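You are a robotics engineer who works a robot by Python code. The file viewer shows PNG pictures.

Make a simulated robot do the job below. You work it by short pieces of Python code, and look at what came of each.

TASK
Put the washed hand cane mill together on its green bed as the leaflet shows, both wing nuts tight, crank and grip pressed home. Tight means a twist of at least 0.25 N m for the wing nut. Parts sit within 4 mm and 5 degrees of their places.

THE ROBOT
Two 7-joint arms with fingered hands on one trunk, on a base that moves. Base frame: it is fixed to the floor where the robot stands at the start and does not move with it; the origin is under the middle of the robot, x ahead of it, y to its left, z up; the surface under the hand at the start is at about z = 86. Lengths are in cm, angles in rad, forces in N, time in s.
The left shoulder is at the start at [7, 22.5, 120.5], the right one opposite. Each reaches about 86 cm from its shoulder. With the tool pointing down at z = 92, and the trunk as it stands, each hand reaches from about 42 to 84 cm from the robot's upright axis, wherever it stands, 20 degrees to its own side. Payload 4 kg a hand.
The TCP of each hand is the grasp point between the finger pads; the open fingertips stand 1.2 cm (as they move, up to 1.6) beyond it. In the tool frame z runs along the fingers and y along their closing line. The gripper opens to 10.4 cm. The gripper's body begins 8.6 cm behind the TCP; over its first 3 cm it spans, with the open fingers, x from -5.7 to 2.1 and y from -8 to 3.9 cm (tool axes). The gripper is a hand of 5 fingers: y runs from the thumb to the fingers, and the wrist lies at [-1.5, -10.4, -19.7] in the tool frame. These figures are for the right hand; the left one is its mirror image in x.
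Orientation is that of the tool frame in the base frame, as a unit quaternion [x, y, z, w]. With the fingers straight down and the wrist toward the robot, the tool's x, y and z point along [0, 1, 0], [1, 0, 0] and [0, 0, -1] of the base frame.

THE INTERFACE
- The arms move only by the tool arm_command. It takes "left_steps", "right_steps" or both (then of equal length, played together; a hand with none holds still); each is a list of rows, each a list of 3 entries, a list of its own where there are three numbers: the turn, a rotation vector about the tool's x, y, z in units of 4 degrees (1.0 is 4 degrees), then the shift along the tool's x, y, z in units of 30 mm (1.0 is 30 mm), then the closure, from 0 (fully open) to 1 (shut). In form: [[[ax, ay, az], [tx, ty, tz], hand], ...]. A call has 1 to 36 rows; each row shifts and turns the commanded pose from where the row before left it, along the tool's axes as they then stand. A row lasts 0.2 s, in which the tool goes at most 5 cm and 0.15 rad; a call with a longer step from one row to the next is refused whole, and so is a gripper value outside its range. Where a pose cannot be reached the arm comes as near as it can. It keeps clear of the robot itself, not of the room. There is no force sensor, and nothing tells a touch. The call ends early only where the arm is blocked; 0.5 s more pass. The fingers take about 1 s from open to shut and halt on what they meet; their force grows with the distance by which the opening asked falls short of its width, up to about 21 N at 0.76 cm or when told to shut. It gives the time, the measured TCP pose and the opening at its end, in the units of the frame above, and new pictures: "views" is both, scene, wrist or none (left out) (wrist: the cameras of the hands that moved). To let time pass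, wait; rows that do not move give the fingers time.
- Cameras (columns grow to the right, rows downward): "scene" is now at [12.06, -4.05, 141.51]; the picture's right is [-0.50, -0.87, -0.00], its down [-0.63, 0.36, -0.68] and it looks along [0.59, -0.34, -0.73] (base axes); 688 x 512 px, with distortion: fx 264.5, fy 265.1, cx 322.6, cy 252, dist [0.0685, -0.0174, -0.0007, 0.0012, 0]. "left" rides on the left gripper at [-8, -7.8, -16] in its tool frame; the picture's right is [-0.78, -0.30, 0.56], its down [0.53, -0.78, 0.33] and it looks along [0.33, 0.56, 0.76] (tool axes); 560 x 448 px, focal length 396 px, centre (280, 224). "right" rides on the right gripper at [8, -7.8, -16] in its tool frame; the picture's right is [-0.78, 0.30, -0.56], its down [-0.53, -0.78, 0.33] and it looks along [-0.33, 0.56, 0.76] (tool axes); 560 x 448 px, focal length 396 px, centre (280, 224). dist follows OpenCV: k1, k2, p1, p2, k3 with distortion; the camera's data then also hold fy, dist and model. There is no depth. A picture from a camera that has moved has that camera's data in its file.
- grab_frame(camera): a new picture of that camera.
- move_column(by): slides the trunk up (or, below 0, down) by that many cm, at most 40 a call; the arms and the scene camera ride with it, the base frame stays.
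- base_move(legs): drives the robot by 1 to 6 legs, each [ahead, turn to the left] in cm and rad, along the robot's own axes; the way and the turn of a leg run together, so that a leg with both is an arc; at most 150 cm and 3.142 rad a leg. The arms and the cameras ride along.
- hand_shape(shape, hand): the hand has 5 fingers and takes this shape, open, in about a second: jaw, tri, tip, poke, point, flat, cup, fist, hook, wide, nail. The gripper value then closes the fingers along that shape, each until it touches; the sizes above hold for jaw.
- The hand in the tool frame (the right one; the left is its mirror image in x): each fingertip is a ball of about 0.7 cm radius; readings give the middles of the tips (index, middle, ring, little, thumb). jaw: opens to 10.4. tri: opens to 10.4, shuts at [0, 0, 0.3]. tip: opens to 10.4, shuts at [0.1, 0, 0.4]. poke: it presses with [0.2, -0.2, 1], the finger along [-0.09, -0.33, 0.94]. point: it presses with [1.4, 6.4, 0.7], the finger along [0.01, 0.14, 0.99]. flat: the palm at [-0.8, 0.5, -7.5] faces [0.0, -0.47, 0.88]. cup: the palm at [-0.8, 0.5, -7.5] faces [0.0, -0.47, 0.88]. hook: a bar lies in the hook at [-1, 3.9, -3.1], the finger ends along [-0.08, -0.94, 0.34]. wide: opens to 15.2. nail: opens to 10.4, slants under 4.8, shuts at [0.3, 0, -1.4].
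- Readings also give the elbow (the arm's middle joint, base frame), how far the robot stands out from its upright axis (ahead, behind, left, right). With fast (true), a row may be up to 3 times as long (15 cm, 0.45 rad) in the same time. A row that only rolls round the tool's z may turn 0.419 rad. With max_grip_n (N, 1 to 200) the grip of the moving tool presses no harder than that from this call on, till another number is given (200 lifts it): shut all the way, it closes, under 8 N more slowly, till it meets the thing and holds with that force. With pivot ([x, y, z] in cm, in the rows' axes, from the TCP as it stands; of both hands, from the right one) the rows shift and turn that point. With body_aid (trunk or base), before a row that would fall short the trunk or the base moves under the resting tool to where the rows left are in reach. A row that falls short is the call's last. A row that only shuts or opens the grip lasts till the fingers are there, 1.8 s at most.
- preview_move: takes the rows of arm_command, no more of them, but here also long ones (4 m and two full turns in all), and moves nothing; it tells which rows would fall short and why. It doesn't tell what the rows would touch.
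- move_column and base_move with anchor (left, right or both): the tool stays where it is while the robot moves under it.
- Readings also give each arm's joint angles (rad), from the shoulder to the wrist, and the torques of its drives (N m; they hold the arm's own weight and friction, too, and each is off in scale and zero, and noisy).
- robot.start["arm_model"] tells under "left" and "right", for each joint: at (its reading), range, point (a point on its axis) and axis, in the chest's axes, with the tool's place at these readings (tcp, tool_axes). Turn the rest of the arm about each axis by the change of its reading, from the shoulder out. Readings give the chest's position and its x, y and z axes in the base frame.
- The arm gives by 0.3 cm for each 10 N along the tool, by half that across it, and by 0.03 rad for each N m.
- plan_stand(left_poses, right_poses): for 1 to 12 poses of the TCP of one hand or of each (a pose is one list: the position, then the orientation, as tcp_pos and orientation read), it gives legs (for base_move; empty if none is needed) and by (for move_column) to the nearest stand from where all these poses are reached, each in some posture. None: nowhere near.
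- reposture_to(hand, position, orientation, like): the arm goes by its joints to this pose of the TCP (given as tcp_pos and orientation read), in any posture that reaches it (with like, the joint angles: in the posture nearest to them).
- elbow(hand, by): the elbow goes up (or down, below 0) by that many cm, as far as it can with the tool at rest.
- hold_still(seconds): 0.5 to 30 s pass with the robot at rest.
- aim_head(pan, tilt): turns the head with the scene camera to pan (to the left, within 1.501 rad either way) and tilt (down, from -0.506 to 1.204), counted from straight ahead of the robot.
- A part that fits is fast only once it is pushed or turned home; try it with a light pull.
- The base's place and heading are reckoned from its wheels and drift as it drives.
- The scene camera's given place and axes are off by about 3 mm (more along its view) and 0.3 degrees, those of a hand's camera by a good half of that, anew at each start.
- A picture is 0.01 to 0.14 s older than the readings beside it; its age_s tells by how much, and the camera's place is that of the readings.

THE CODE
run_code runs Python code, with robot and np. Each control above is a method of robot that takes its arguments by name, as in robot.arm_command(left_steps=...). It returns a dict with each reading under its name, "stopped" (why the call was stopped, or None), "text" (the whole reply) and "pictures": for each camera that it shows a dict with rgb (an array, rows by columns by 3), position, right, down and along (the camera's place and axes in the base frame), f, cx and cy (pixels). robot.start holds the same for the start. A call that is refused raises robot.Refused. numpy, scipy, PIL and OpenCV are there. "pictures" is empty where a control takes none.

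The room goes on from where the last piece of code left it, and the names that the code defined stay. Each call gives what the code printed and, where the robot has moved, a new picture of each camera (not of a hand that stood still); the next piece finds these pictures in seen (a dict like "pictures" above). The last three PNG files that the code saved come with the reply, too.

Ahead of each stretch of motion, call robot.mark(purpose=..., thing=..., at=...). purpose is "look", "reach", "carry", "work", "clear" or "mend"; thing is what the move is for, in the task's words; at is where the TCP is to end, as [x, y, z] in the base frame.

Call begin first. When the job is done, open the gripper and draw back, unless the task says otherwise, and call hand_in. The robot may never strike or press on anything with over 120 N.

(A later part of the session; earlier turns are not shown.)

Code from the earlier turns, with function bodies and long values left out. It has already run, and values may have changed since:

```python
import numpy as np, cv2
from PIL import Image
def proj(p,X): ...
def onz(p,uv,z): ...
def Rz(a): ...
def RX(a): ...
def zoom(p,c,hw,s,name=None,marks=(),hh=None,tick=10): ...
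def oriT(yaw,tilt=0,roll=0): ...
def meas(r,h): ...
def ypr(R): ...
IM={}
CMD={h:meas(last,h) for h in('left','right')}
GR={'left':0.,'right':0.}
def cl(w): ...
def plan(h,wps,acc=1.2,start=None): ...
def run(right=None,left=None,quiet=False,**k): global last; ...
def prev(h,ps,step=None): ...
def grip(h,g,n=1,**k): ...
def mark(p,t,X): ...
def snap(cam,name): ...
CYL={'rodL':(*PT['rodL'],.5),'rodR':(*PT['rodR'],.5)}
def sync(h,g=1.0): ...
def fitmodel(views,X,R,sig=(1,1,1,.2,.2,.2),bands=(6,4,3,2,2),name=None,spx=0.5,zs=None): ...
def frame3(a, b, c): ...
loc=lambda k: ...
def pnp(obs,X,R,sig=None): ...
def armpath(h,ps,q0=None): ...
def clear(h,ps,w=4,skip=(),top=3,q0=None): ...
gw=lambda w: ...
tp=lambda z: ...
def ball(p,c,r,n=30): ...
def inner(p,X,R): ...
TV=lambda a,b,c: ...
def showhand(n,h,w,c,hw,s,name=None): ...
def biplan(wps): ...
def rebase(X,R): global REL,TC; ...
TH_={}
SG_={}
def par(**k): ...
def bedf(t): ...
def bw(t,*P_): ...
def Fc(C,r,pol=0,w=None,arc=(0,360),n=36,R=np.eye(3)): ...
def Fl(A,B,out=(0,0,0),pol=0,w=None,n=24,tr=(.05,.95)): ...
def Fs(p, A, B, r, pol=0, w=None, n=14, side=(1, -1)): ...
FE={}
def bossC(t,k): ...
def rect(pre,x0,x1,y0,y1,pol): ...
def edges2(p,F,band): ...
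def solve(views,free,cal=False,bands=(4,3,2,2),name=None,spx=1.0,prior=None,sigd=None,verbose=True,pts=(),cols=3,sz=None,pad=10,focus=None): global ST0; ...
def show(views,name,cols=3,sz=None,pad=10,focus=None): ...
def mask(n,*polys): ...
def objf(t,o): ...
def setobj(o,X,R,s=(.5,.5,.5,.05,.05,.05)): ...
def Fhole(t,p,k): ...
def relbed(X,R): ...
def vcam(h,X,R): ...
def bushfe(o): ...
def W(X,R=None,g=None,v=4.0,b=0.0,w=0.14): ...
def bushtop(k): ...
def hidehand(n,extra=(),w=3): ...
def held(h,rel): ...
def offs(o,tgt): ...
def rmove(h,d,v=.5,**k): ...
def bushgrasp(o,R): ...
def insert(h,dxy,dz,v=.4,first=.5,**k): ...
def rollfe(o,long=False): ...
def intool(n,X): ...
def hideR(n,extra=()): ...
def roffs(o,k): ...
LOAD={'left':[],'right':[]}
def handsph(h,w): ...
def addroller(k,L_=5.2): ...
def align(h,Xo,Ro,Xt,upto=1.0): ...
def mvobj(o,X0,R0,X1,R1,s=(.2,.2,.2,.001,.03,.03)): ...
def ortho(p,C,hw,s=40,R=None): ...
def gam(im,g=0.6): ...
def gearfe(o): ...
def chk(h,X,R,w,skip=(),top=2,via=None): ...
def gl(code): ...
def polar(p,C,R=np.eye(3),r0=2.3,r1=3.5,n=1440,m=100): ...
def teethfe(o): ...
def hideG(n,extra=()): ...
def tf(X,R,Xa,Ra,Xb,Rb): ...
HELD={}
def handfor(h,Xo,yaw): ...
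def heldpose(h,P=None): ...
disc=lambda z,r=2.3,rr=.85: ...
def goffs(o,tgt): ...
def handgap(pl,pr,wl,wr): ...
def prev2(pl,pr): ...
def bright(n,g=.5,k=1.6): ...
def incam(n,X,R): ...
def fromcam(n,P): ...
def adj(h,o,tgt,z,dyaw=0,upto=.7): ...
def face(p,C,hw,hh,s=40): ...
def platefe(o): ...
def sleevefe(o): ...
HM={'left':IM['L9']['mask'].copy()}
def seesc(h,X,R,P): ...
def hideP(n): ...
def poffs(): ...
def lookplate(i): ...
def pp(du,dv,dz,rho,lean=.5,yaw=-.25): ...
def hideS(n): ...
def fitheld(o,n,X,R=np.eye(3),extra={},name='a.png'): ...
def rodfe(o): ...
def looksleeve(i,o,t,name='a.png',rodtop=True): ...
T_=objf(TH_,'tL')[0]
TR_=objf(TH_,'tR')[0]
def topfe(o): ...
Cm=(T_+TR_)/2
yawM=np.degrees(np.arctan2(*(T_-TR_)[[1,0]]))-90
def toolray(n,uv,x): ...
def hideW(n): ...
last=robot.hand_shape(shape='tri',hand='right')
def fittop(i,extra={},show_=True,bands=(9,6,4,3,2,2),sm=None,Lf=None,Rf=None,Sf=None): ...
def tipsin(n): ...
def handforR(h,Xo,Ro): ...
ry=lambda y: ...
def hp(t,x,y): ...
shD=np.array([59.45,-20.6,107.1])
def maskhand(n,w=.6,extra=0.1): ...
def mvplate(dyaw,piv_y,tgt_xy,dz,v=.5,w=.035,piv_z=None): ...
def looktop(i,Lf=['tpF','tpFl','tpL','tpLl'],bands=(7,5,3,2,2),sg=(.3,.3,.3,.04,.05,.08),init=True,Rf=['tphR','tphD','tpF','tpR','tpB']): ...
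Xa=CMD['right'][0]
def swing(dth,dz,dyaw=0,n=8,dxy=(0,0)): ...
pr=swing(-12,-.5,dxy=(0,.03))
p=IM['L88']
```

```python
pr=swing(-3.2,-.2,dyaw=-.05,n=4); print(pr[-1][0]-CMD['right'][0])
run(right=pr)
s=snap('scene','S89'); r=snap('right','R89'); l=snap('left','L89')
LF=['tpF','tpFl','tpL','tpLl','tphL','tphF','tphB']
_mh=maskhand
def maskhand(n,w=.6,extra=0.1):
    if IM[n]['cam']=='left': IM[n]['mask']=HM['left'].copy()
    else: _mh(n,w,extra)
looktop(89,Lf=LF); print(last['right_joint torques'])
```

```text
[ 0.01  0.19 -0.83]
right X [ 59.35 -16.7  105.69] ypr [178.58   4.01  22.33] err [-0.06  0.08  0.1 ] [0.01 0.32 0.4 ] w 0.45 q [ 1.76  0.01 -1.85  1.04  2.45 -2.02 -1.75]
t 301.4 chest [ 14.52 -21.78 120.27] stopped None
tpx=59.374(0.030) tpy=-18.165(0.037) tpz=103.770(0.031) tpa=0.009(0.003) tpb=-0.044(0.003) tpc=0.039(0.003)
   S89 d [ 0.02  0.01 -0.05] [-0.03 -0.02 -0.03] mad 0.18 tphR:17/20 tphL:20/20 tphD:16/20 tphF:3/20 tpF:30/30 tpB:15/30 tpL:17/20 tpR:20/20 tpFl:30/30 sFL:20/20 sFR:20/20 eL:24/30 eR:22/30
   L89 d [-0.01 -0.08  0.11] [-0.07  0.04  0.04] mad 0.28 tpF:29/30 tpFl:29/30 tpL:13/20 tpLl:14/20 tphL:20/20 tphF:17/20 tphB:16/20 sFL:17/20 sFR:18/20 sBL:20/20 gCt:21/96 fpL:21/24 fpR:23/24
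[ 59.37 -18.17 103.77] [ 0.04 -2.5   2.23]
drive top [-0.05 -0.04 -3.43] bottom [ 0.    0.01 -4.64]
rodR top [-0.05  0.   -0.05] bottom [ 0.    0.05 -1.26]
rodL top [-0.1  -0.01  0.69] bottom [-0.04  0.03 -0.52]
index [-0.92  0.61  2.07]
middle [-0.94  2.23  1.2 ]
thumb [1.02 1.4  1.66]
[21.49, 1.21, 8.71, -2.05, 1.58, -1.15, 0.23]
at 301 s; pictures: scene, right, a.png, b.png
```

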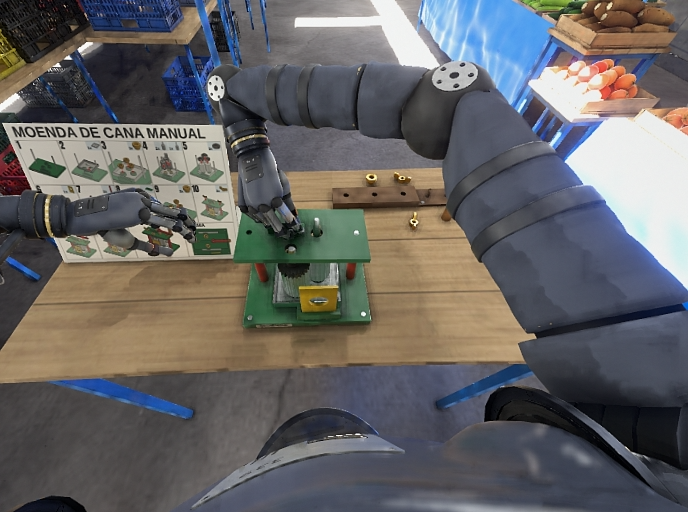

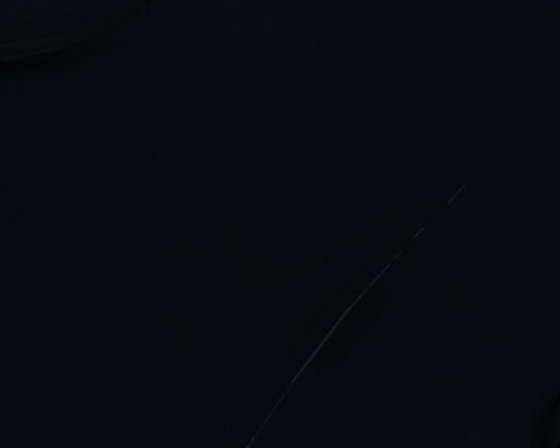

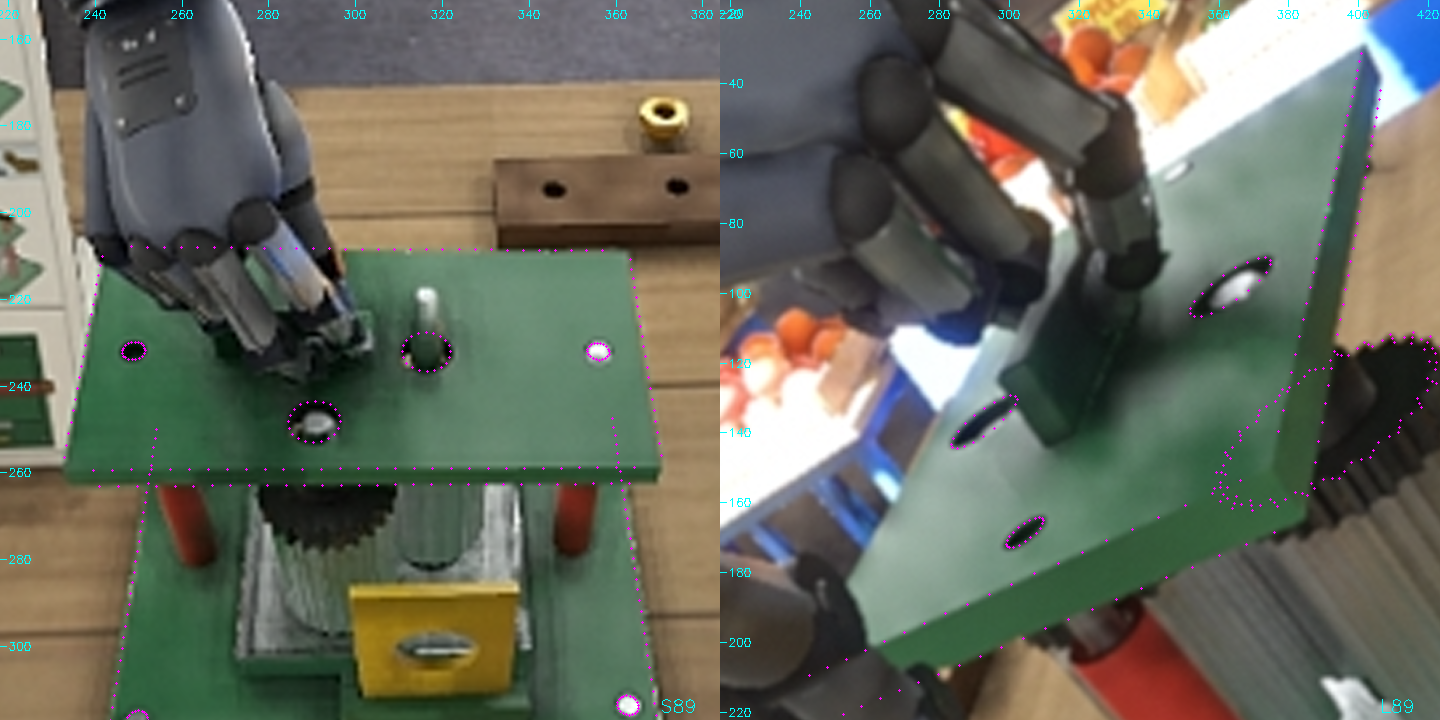

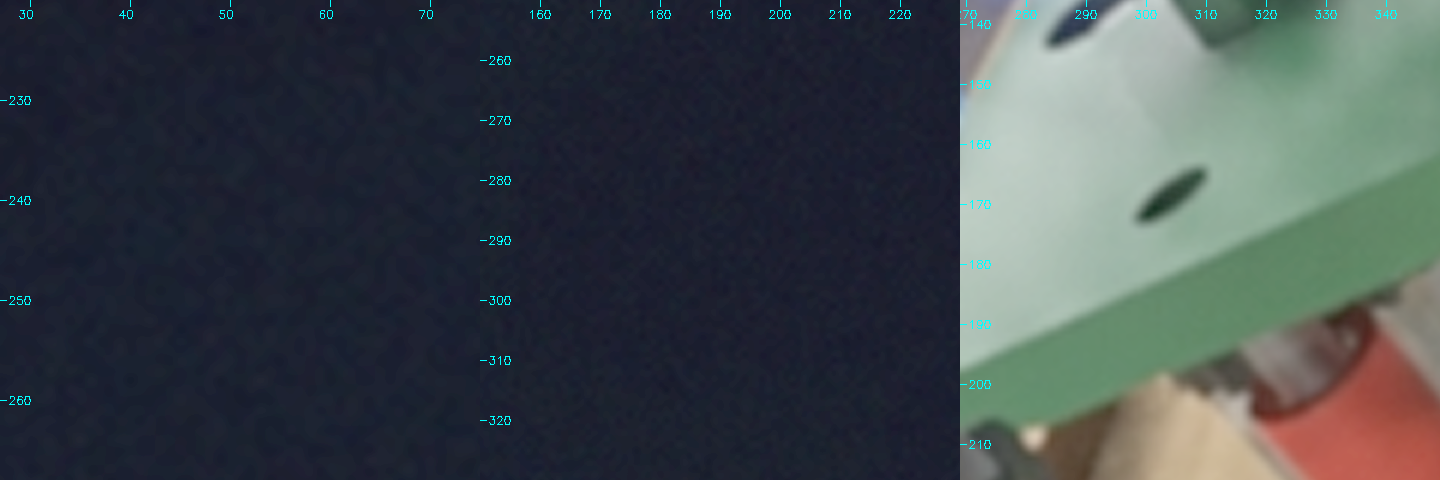

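```python
Xa=CMD['right'][0]; m0=meas(last,'right')[0]
run(right=plan('right',[W(Xa+[.08,.1,-.45],v=.3),W(Xa+[.08,.1,-1.5],v=.35)]))
print(meas(last,'right')[0]-m0,last['right_joint torques'])
s=snap('scene','S90'); r=snap('right','R90'); l=snap('left','L90')
looktop(90,Lf=LF,init=([59.44,-18.16,102.45],Rz(np.radians(yawM))),sg=(.1,.1,.5,.01,.04,.04))
```

```text
right X [ 59.48 -16.65 104.11] ypr [178.57   4.07  22.42] err [-0.01  0.03  0.02] [-0.08  0.39  0.39] w 0.45 q [ 1.74  0.   -1.85  1.03  2.43 -2.   -1.76]
t 302.6 chest [ 14.5  -21.78 120.27] stopped None
[ 0.13  0.05 -1.58] [20.83, 0.19, 8.07, -2.5, 1.36, -1.04, 0.11]
tpx=59.403(0.029) tpy=-18.119(0.034) tpz=102.406(0.034) tpa=0.009(0.003) tpb=-0.029(0.004) tpc=0.001(0.003)
   S90 d [ 0.02 -0.   -0.06] [-0.04 -0.02 -0.03] mad 0.21 tphR:13/20 tphL:17/20 tphD:17/20 tphF:13/20 tpF:30/30 tpB:17/30 tpL:18/20 tpR:20/20 tpFl:30/30 sFL:20/20 sFR:20/20 eL:21/30 eR:19/30
   L90 d [-0.03 -0.09  0.11] [-0.09  0.03  0.04] mad 0.29 tpF:29/30 tpFl:30/30 tpL:14/20 tpLl:14/20 tphL:11/20 tphF:16/20 tphB:13/20 sFL:19/20 sFR:20/20 sBL:20/20 gCt:22/96 fpL:22/24 fpR:23/24
[ 59.4  -18.12 102.41] [ 0.01 -1.67  0.03]
drive top [-0.02  0.01 -4.7 ] bottom [ 0.01  0.01 -5.92]
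rodR top [-0.04  0.04 -1.03] bottom [-0.01  0.04 -2.25]
rodL top [-0.05  0.04 -1.05] bottom [-0.01  0.04 -2.27]
index [-0.86  0.53  1.86]
middle [-0.86  2.18  1.05]
thumb [1.09 1.33 1.51]
at 303 s; pictures: scene, right, a.png, b.png
```

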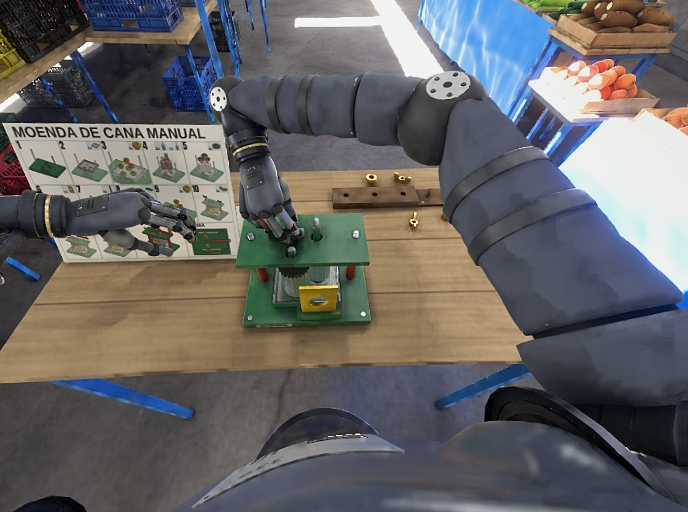

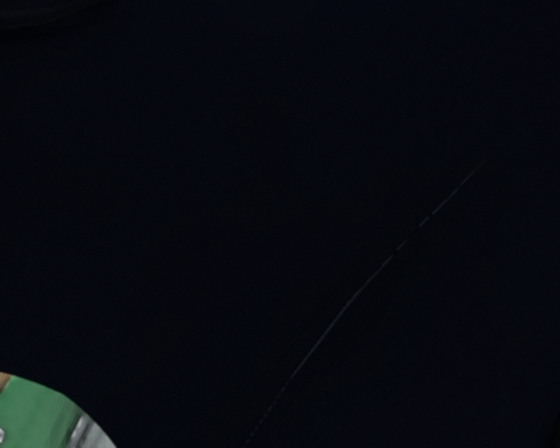

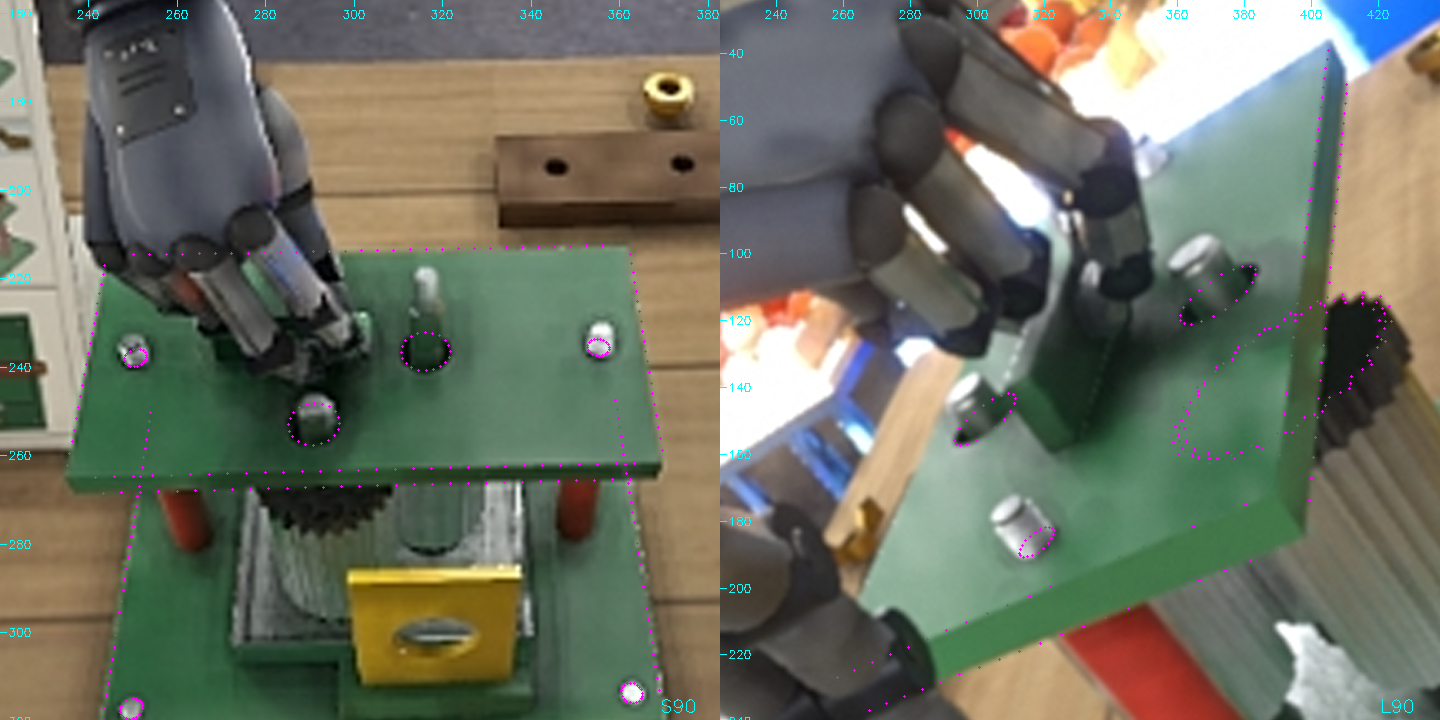

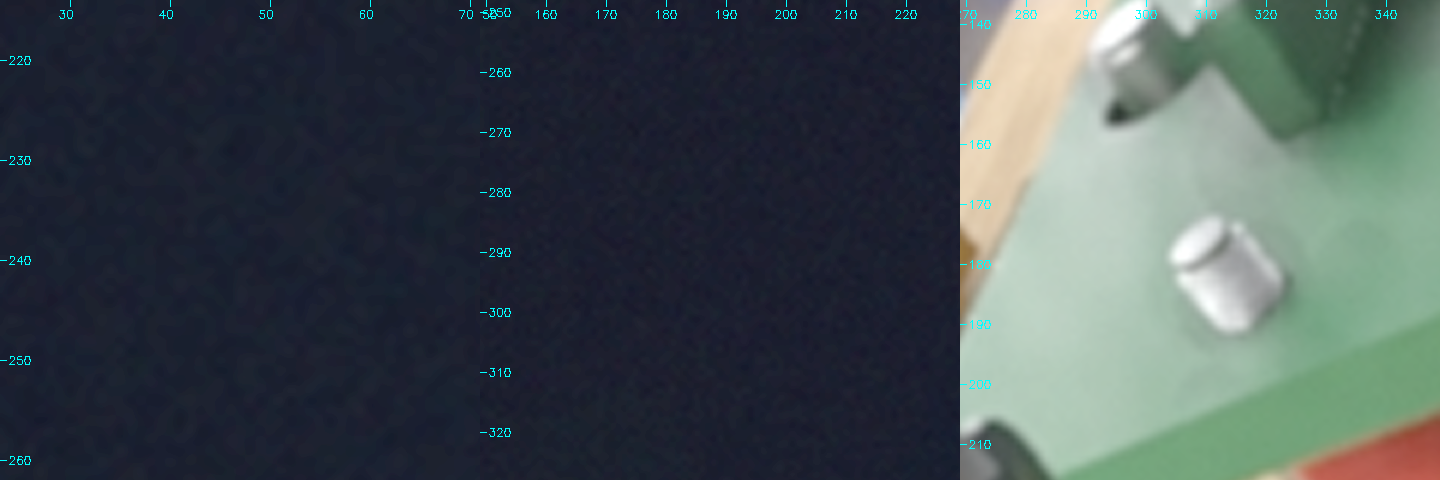

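```python
for o,X in(('D',(65.7,-70.7,88.05)),('E',(56.85,-68.45,88.05)),('G',tuple(onz(IM['R69'],(108,99),88.05)))):
    bushfe(o); setobj(o,X,np.eye(3),s=(.5,.5,.05,.001,.001,.001))
IM['S69'].pop('mask',None)
solve({'L47':['Do','Di','Dl','Eo','Ei','El','sFR','rodR','r2t','r3t'],'S69':['Do','Eo','Go','Di','Ei','Gi','sFL','sFR','eL','eR','gCt'],'R69':['Go','Gi','Gl'],'R63':['Go','Gi','Gl'],'L53':['Go','Gi','sBR','sBL','gCt']},[o+k for o in 'DEG' for k in 'xyz'],name='a.png',focus=['Do','Eo','Go'] if 0 else None,pad=10,verbose=True)
Image.fromarray(np.vstack([np.hstack([zoom(IM['R69'],(202,197),45,5),zoom(IM['R63'],(150,143),45,5),zoom(IM['R44'],(122,38),56.25,4,hh=56.25)]),np.hstack([zoom(IM['R73'],(272,125),37.5,6),zoom(IM['R74'],(330,65),37.5,6),zoom(IM['R76'],(315,78),37.5,6)])])).save('b.png')
```

```text
Dx=65.959(0.062) Dy=-70.854(0.086) Dz=88.048(0.046) Ex=57.057(0.053) Ey=-68.640(0.079) Ez=88.044(0.045) Gx=95.799(0.059) Gy=-38.076(0.041) Gz=88.047(0.040)
   L47 d [-0.12 -0.02  0.02] [-0.03  0.19  0.01] mad 0.26 Do:36/40 Di:20/24 Dl:16/20 Eo:35/40 Ei:19/24 El:18/20 sFR:20/20 rodR:28/28 r2t:34/48 r3t:30/48
   S69 d [ 0.   -0.02  0.01] [-0.01 -0.   -0.01] mad 0.18 Do:32/40 Eo:40/40 Go:30/40 Di:24/24 Ei:24/24 Gi:24/24 sFL:20/20 sFR:20/20 eL:25/30 eR:29/30 gCt:57/96
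   R69 d [-0.04  0.01 -0.01] [0.02 0.06 0.02] mad 0.38 Go:40/40 Gi:7/24 Gl:8/20
   R63 d [ 0.03 -0.01 -0.  ] [-0.01 -0.03 -0.02] mad 0.34 Go:40/40 Gi:5/24 Gl:3/20
   L53 d [ 0.   -0.11  0.01] [-0.    0.08  0.1 ] mad 0.37 Go:32/40 Gi:24/24 sBR:20/20 sBL:20/20 gCt:71/96
at 303 s; pictures: a.png, b.png
```

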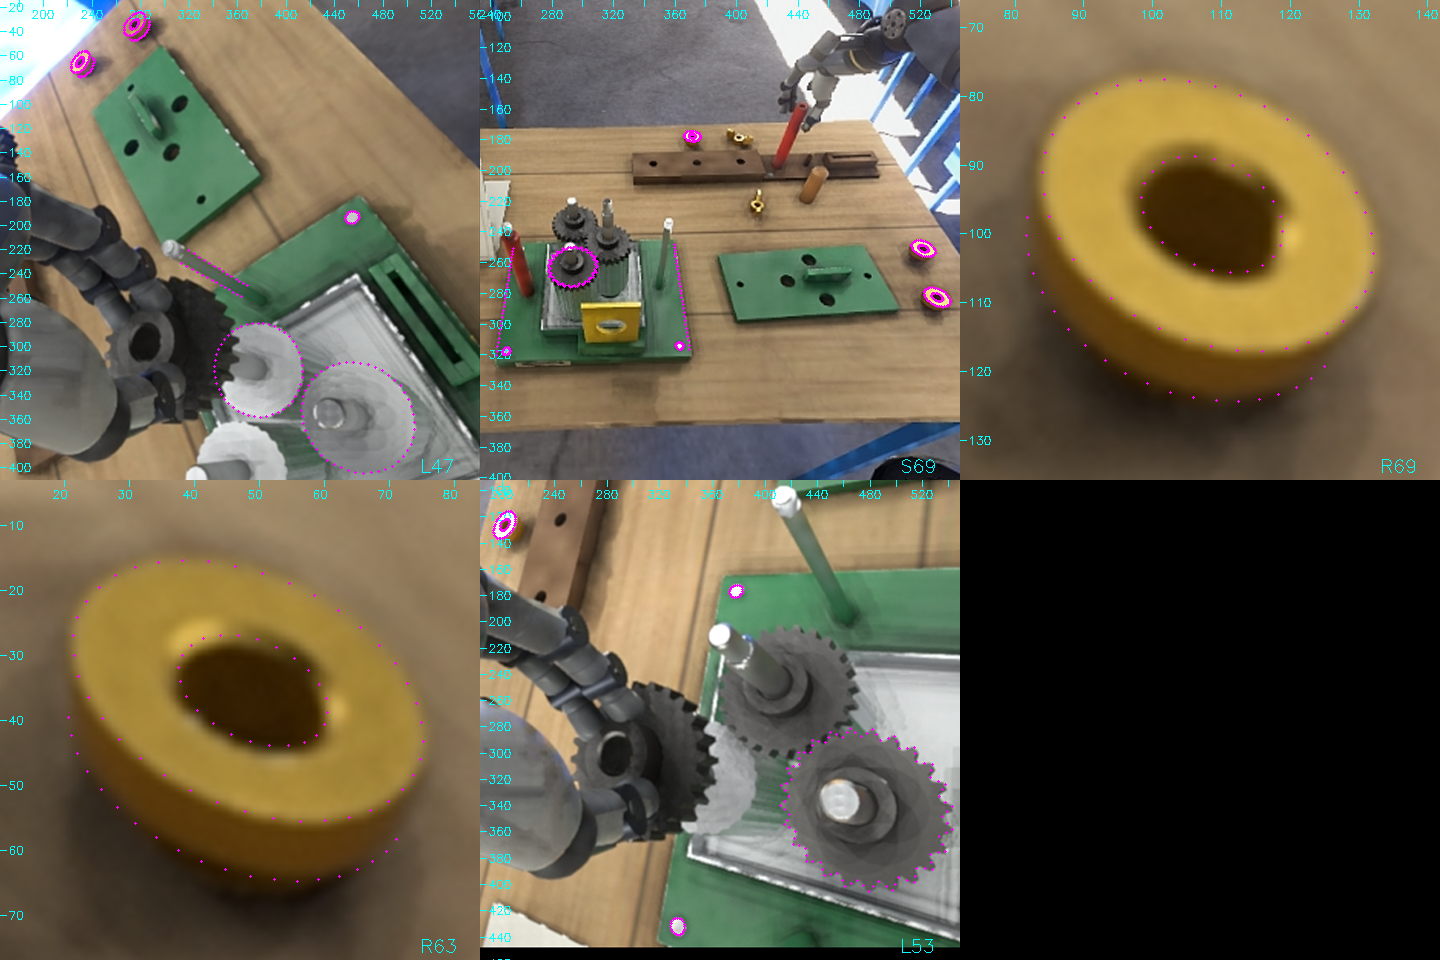

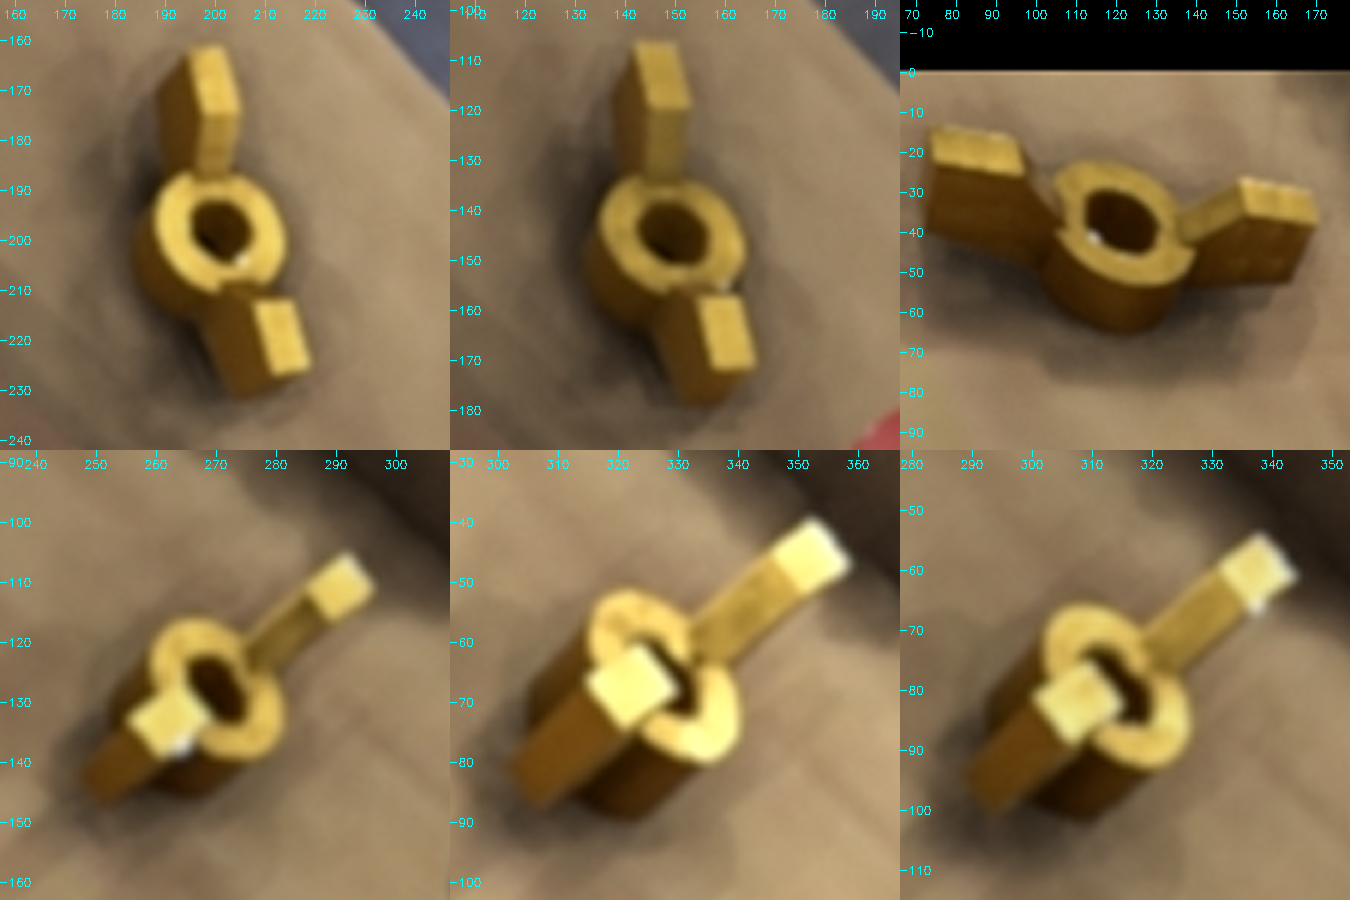

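```python
ZP=102.34
for k in [k for k in CYL if k[:4] in('gear','roll','feed') or k[:3] in('hub','slL','slR')]: CYL.pop(k)
for i,x in enumerate(np.linspace(-4.3,4.3,5)):
    for j,y in enumerate(np.linspace(-10.3,10.3,11)): c=np.array([Cm[0]+x,Cm[1]+y]); CYL['top%d_%d'%(i,j)]=(c[0],c[1],ZP,1.8)
for j,y in enumerate(np.linspace(.4,5.6,8)): CYL['rib%d'%j]=(Cm[0]-y*.0087,Cm[1]+y,ZP+2.25,.55)
TOPS=[k for k in CYL if k.startswith('top')]
Xa,Ra=CMD['right']; LOAD['right']=[]
GRs=GR['right']; GR['right']=cl(2.2)
Rb_=oriT(80,-3); XE=objf(TH_,'E')[0]+[0,0,.15]+.08*Rb_[:,1]
pr=plan('right',[W(Xa+[0,1.6,7],oriT(172,3,12),v=2.2,b=2.5),W([58,-42,109],oriT(115,-3),cl(4.8),v=4.5,b=8),W(XE+[0,.4,6],Rb_,v=4.5,b=3),W(XE,v=1.3)])
print(len(pr),clear('right',pr,2.4,top=6)); print(min(handgap([(*CMD['left'],0)],pr,3.6,2.4))); GR['right']=GRs; prev('right',pr)
```

```text
24 ([('rib3', (0.6, 0, [-1, 2, 0])), ('rib1', (0.7, 0, [0, -2, 0])), ('rib2', (0.7, 0, [0, -2, 0])), ('rib0', (0.8, 0, [1, 2, 0])), ('rib4', (0.8, 0, [-1, 2, 0])), ('shaftF', (1.0, 0, [-1, 2, 0]))], 'IK ok', [1.91, 1.74, -2.21, 1.53, 2.15, -1.23, -1.61], 'elbow', [27.0, -76.0, 118.0])
9.0
right 24 rows: ['every row is in reach']
at 303 s; pictures: scene
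```

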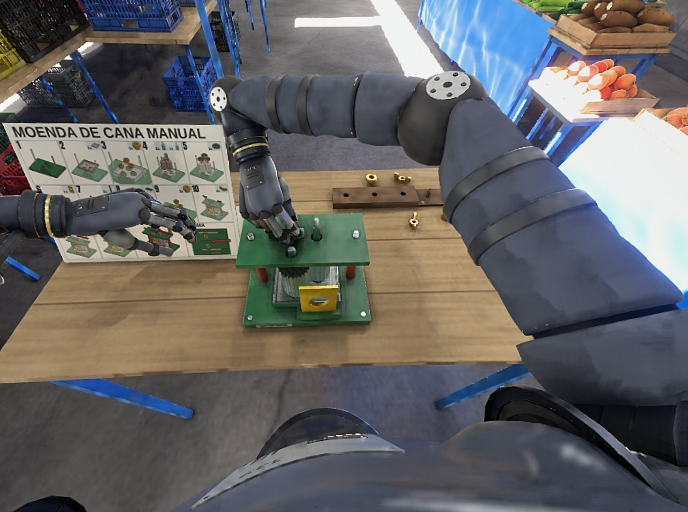

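```python
mark('clear','top plate',Xa+[0,1.6,7]); grip('right',cl(2.2),quiet=True)
mark('reach','upper bush',XE)
run(right=pr)
s=snap('scene','S91'); r=snap('right','R91'); l=snap('left','L91')
hideR('R91',[[(240,235),(300,235),(300,275),(240,275)]]); SG_['Ex']=SG_['Ey']=.3; solve({'R91':['Eo','Ei','El']},['Ex','Ey'],name='a.png',pad=40); print(intool('R91',objf(TH_,'E')[0]))
IM['S91'].pop('mask',None); hidehand('L91')
solve({'S91':['tphD','tphF','tpF','tpB','tpL','tpR','tpFl','sFL','sFR','eL','eR'],'L91':LF[:4]+['tphF','tphB','tphD','tpB','tpR','sFL','sFR','sBL','fpL','fpR']},['tp'+k for k in 'xyzabc'],bands=(3,2,2),name='b.png',focus=['tpF','tpL','tpR'],pad=15,cols=2); print(np.degrees([TH_['tp'+k] for k in 'abc']))
```

```text
right X [ 57.26 -68.5   88.26] ypr [80.35 -2.97  0.3 ] err [0.19 0.06 0.07] [0.08 0.29 0.33] w 4.64 q [ 1.87  1.73 -2.17  1.53  2.16 -1.24 -1.62]
t 309.7 chest [ 14.57 -21.68 120.04] stopped None
Ex=56.946(0.080) Ey=-68.545(0.077)
   R91 d [ 0.02 -0.   -0.02] [ 0. -0.  0.] mad 0.34 Eo:31/40 Ei:5/24 El:15/20
[ 0.31 -0.08  0.25]
tpx=59.416(0.024) tpy=-18.117(0.035) tpz=102.317(0.030) tpa=0.011(0.002) tpb=0.002(0.003) tpc=0.004(0.002)
   S91 d [ 0.02  0.01 -0.05] [-0.03 -0.02 -0.02] mad 0.18 tphD:19/20 tphF:10/20 tpF:30/30 tpB:27/30 tpL:20/20 tpR:19/20 tpFl:30/30 sFL:20/20 sFR:20/20 eL:21/30 eR:20/30
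   L91 d [-0.06 -0.01  0.04] [-0.01  0.05  0.03] mad 0.21 tpF:30/30 tpFl:29/30 tpL:15/20 tpLl:13/20 tphF:16/20 tphB:15/20 tphD:11/20 tpB:20/30 tpR:18/20 sFL:20/20 sFR:19/20 sBL:20/20 fpL:23/24 fpR:24/24
[0.65 0.13 0.22]
at 310 s; pictures: scene, right, a.png, b.png
```

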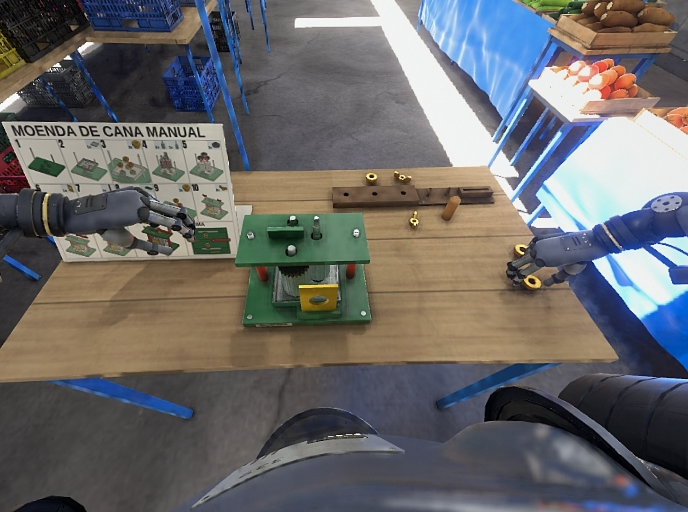

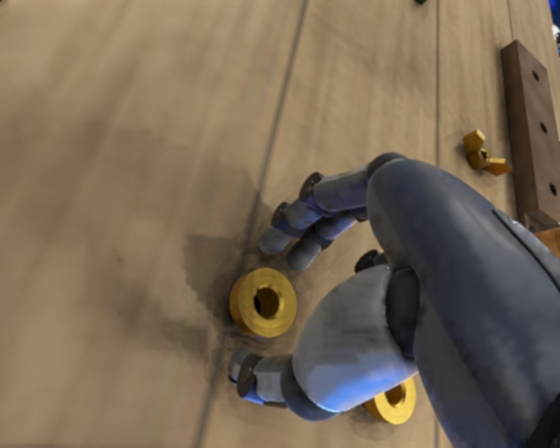

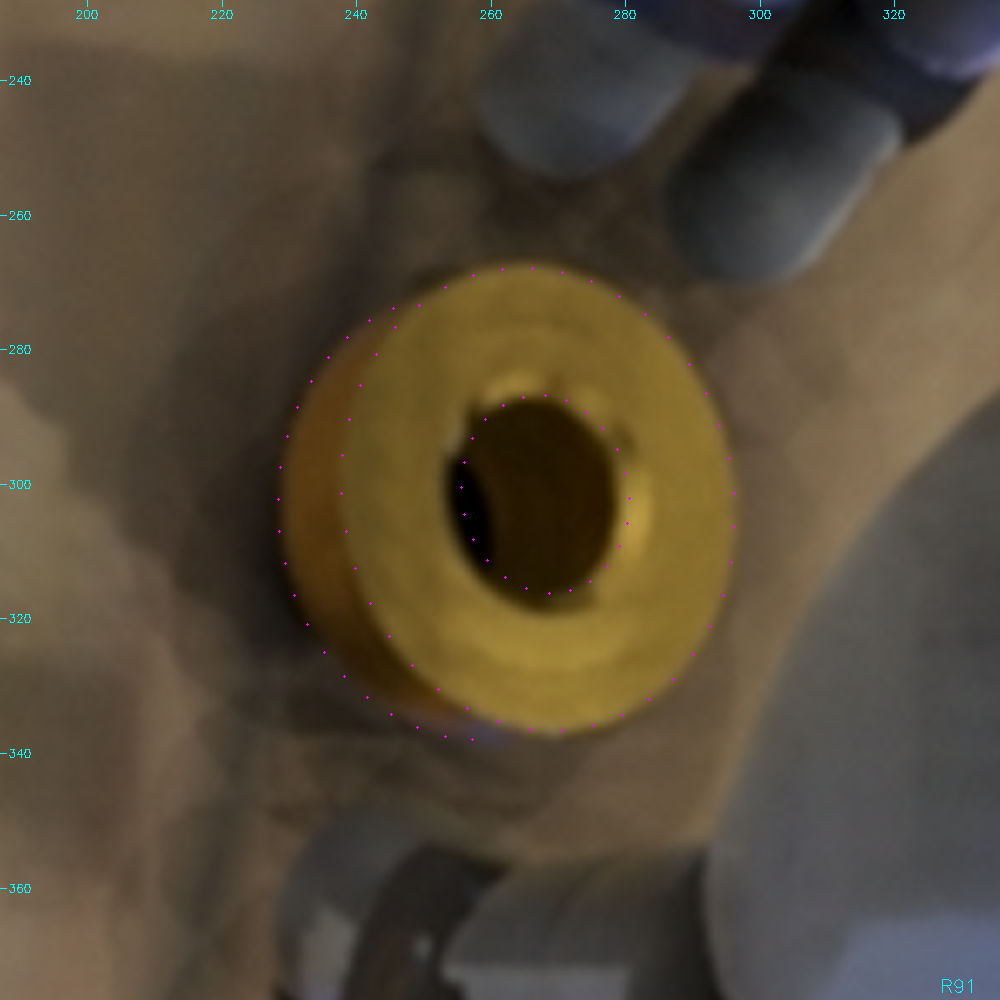

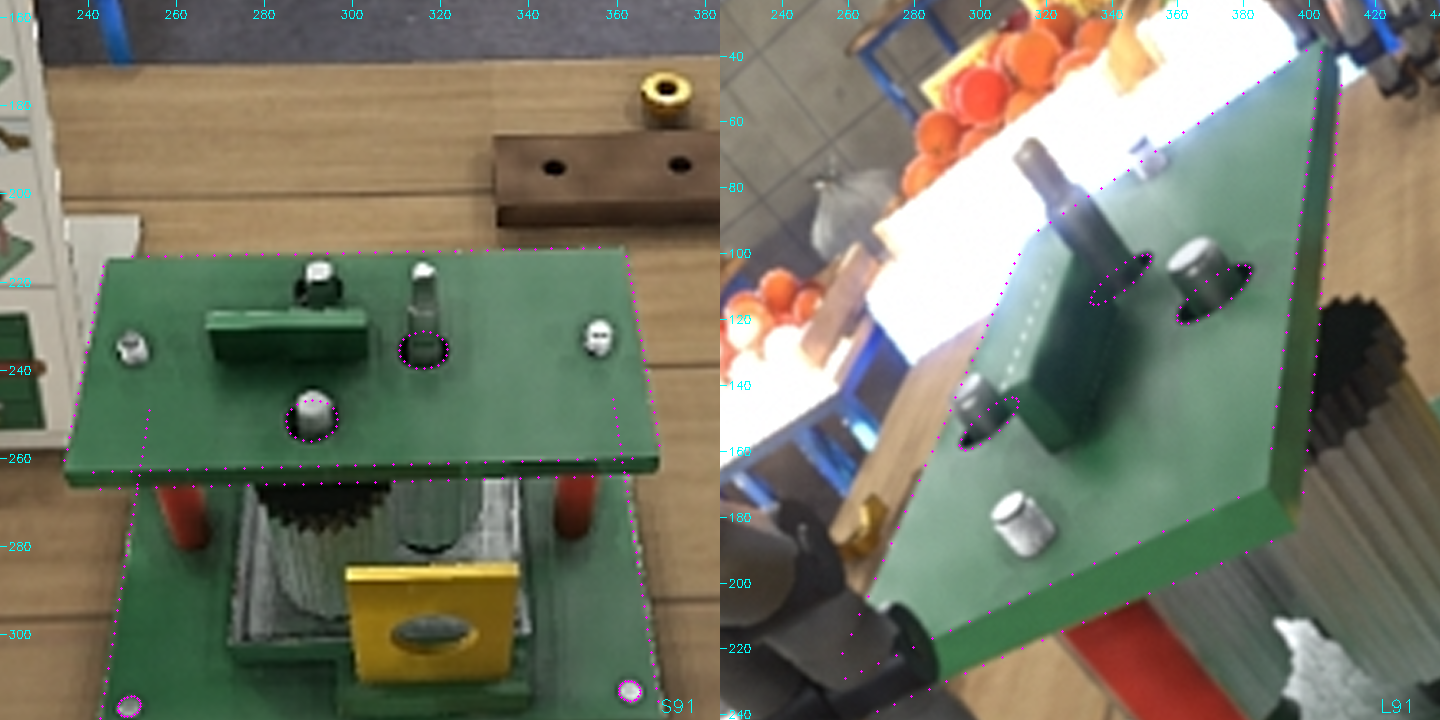

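```python
Xp,Rp_=objf(TH_,'tp'); HOLE={k:Xp+Rp_@[x,y,0] for k,x,y in(('F',-TH_['Qb'],TH_['Qy1']),('B',TH_['Qb'],TH_['Qy1']),('R',0,TH_['Qy2']))}; print(HOLE)
par(Ue=(.6,.05),Ve=(.45,.05))
for k in 'FB':
    setobj('u'+k,[*HOLE[k][:2],103.42],np.eye(3),s=(.15,.15,.05,.001,.001,.001))
    FE['u'+k+'e']=lambda t,p,k=k:Fc(objf(t,'u'+k)[0],t['Ue'],n=16); FE['u'+k+'s']=lambda t,p,k=k:Fs(p,objf(t,'u'+k)[0]-[0,0,.2],objf(t,'u'+k)[0]-[0,0,.9],t['Rs'],n=5)
setobj('uR',[*HOLE['R'][:2],107.1],np.eye(3),s=(.15,.15,.1,.001,.001,.001))
FE['uRe']=lambda t,p:Fc(objf(t,'uR')[0],t['Ve'],n=16); FE['uRs']=lambda t,p:Fs(p,objf(t,'uR')[0]-[0,0,2.5],objf(t,'uR')[0]-[0,0,4.4],t['Rs'],n=8); FE['uRt']=lambda t,p:Fs(p,objf(t,'uR')[0]-[0,0,.3],objf(t,'uR')[0]-[0,0,1.7],.5,n=8)
U_=['uFe','uBe','uRe','uFs','uBs','uRs','uRt']
solve({'S91':U_+['tpF','tpB','tpL','tpR','sFL','sFR'],'L91':U_+['tpF','tpFl','tpL','tpB','sFL','sBL']},['u'+k+a for k in 'FBR' for a in 'xyz']+['Ue','Ve'],bands=(2,2,1.5),name='a.png',focus=['uFe','uBe','uRe'],pad=15,cols=2)
for k in 'FBR': print(k,objf(TH_,'u'+k)[0]-HOLE[k])
Xa,Ra=CMD['right']; Xg=Xa+Ra@[.27,0,.08]
HELD['right']=(np.array([0,-.1,.17]),Ra.T); LOAD['right']=[(0,-.1,.8,1.65),(0,-.1,1.3,1.0)]
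XR,RR_=handfor('right',objf(TH_,'uF')[0]+[0,0,.55+TH_['fH']],90)
GRs=GR['right']; GR['right']=1.0
pr=plan('right',[W(Xg+[0,0,3],v=1.5,b=1.5),W([55,-48,107],v=4.5,b=8),W(XR+[-.5,-3,2.5],RR_,v=4,b=2.5),W(XR,v=1.2)],acc=.9,start=(Xg,Ra)); GR['right']=GRs
print(len(pr),clear('right',pr,2.8,top=4)); prev('right',pr)
```

```text
{'F': array([ 55.7 , -15.94, 102.33]), 'B': array([ 63.08, -15.85, 102.32]), 'R': array([ 59.44, -20.59, 102.31])}
uFx=55.689(0.031) uFy=-16.094(0.046) uFz=103.504(0.030) uBx=63.056(0.048) uBy=-15.963(0.056) uBz=103.412(0.043) uRx=59.465(0.032) uRy=-20.658(0.041) uRz=107.096(0.038) Ue=0.582(0.025) Ve=0.390(0.032)
   S91 d [ 0.02  0.01 -0.02] [-0.03 -0.02 -0.01] mad 0.17 uFe:15/16 uBe:16/16 uRe:16/16 uFs:10/10 uBs:5/10 uRs:11/16 uRt:14/16 tpF:30/30 tpB:30/30 tpL:20/20 tpR:19/20 sFL:20/20 sFR:20/20
   L91 d [-0.05 -0.02  0.05] [-0.    0.06  0.01] mad 0.29 uFe:16/16 uBe:0/16 uRe:10/16 uFs:9/10 uBs:9/10 uRs:12/16 uRt:11/16 tpF:30/30 tpFl:29/30 tpL:15/20 tpB:20/30 sFL:20/20 sBL:20/20
F [-0.01 -0.16  1.17]
B [-0.03 -0.11  1.09]
R [ 0.02 -0.07  4.79]
21 ([('shaftF', (0.5, 20, [0, 0, 1])), ('top0_5', (1.6, 20, [0, 0, 1])), ('top0_6', (1.6, 20, [0, 0, 1])), ('top0_7', (1.6, 20, [0, 0, 1]))], 'IK ok', [1.95, 0.64, -1.79, 2.04, 1.88, -0.86, -0.06], 'elbow', [54.0, -56.0, 130.0])
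right 21 rows: ['every row is in reach']
at 310 s; pictures: scene, a.png
```

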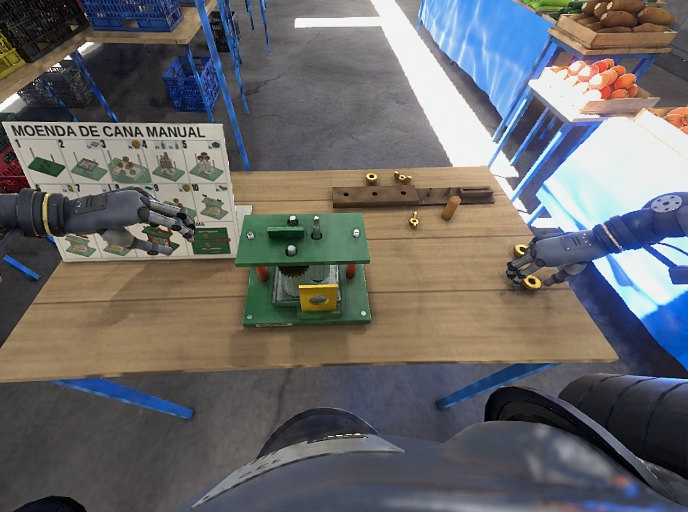

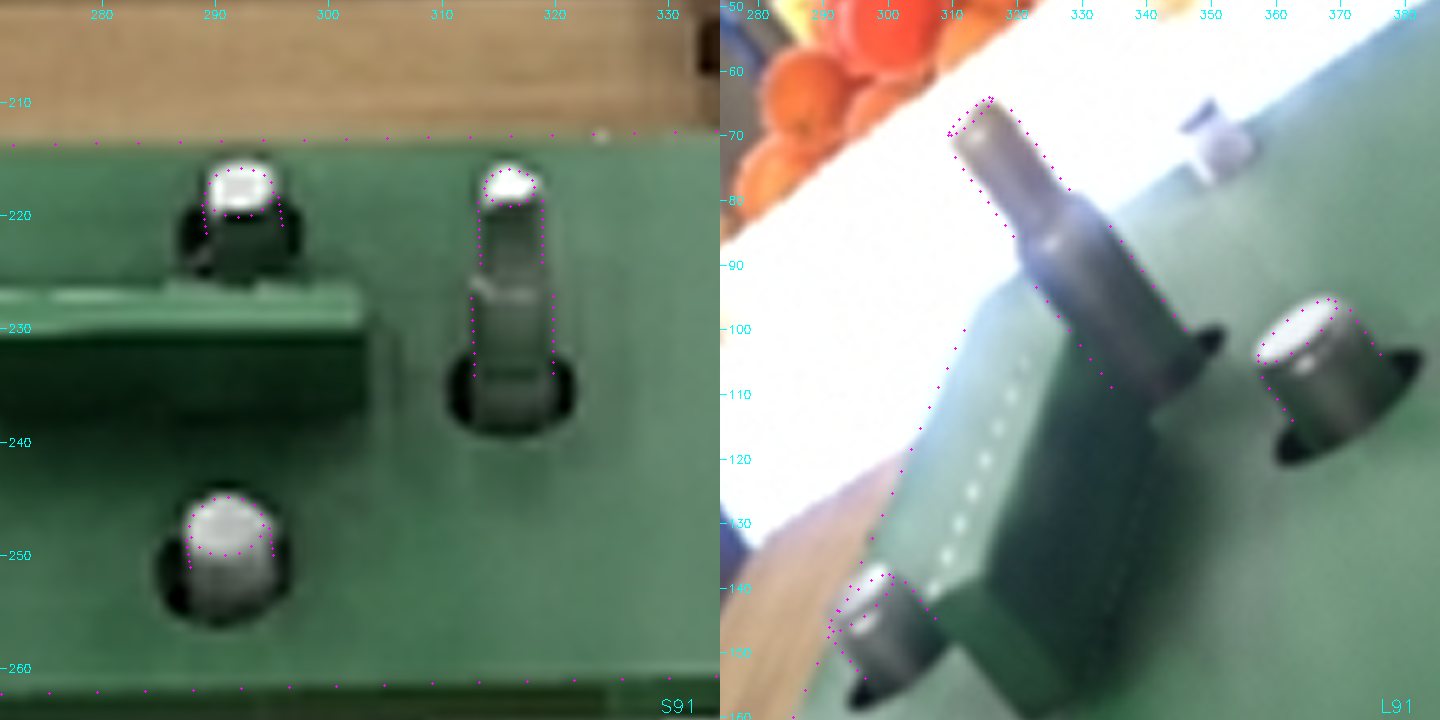

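```python
run(right=[(Xg,Ra,cl(4.4)),(Xg,Ra,cl(4.0)),(Xg,Ra,1.0)],max_grip_n=9,quiet=True); grip('right',1.0)
mark('carry','upper bush',HOLE['F']+[0,0,1.3])
run(right=pr)
def hideB(n):
    mask(n,[(244,258),(258,238),(262,222),(300,183),(385,150),(560,255),(560,448),(435,448),(410,378),(320,412),(245,378),(240,355),(232,338),(245,324),(275,329),(292,336),(297,303),(312,287),(294,292),(285,274),(277,268),(250,270)])
def lookbush(i,o,k,extra=[]):
    L_,S_,R_='L%d'%i,'S%d'%i,'R%d'%i; snap('scene',S_); snap('right',R_); snap('left',L_); hideB(R_); hidehand(L_); maskhand(S_,2.9,-.1)
    setobj(o,*heldpose('right'),s=(.25,.25,.2,.001,.04,.04))
    V={R_:[o+'o',o+'l','tpF','tpL','tpR','tphD','tphF','sFL','sFR','fpT'],S_:[o+'o',o+'l',o+'i','tpF','tpB','tpL','tpR','sFL','sFR']+extra,L_:[o+'o',o+'l',o+'b','tpF','tpFl','tpL','sFL','sBL']+extra}
    solve(V,[o+a for a in 'xyzbc'],bands=(6,4,3,2,2),name='a.png',focus=[o+'o','u'+k+'e'],pad=18)
    X,R=objf(TH_,o); Xt,Rt=meas(last,'right'); HELD['right']=(Rt.T@(X-Xt),Rt.T@R); B=X-R[:,2]*TH_['fH']
    print('bottom-shaft',B-objf(TH_,'u'+k)[0],'bottom-hole',B-HOLE[k],'tilt',np.degrees([TH_[o+'b'],TH_[o+'c']]),'held',HELD['right'][0])
lookbush(92,'E','F')
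```

```text
right X [ 56.87 -68.5   88.21] ypr [80.35 -2.97  0.3 ] err [0.06 0.02 0.1 ] [0.08 0.29 0.33] w 2.39 q [ 1.87  1.75 -2.17  1.54  2.15 -1.24 -1.62]
t 312.1 chest [ 14.55 -21.69 120.04] stopped None
right X [ 55.55 -16.06 106.51] ypr [90.2  -3.02  0.41] err [-0.13 -0.07  0.16] [-0.02  0.41  0.18] w 2.38 q [ 1.97  0.63 -1.82  2.04  1.91 -0.83 -0.08]
t 316.7 chest [ 14.45 -21.67 120.31] stopped None
Ex=55.861(0.021) Ey=-16.021(0.027) Ez=106.311(0.028) Eb=0.026(0.015) Ec=-0.008(0.019)
   R92 d [-0.04 -0.02 -0.09] [ 0.12  0.01 -0.07] mad 0.54 Eo:9/40 El:7/20 tpF:17/30 tpL:5/20 tpR:0/20 tphD:3/20 tphF:3/20 sFL:20/20 sFR:0/20 fpT:10/20
   S92 d [ 0.02  0.   -0.03] [-0.02 -0.02 -0.03] mad 0.23 Eo:28/40 El:8/20 Ei:21/24 tpF:30/30 tpB:11/30 tpL:20/20 tpR:20/20 sFL:20/20 sFR:20/20
   L92 d [-0.06 -0.03  0.04] [-0.01  0.04 -0.  ] mad 0.29 Eo:16/40 El:4/20 Eb:7/10 tpF:28/30 tpFl:29/30 tpL:15/20 sFL:20/20 sBL:20/20
bottom-shaft [0.12 0.05 0.68] bottom-hole [ 0.11 -0.11  1.85] tilt [ 1.51 -0.46] held [-0.31  0.05  0.19]
at 317 s; pictures: scene, right, a.png
```

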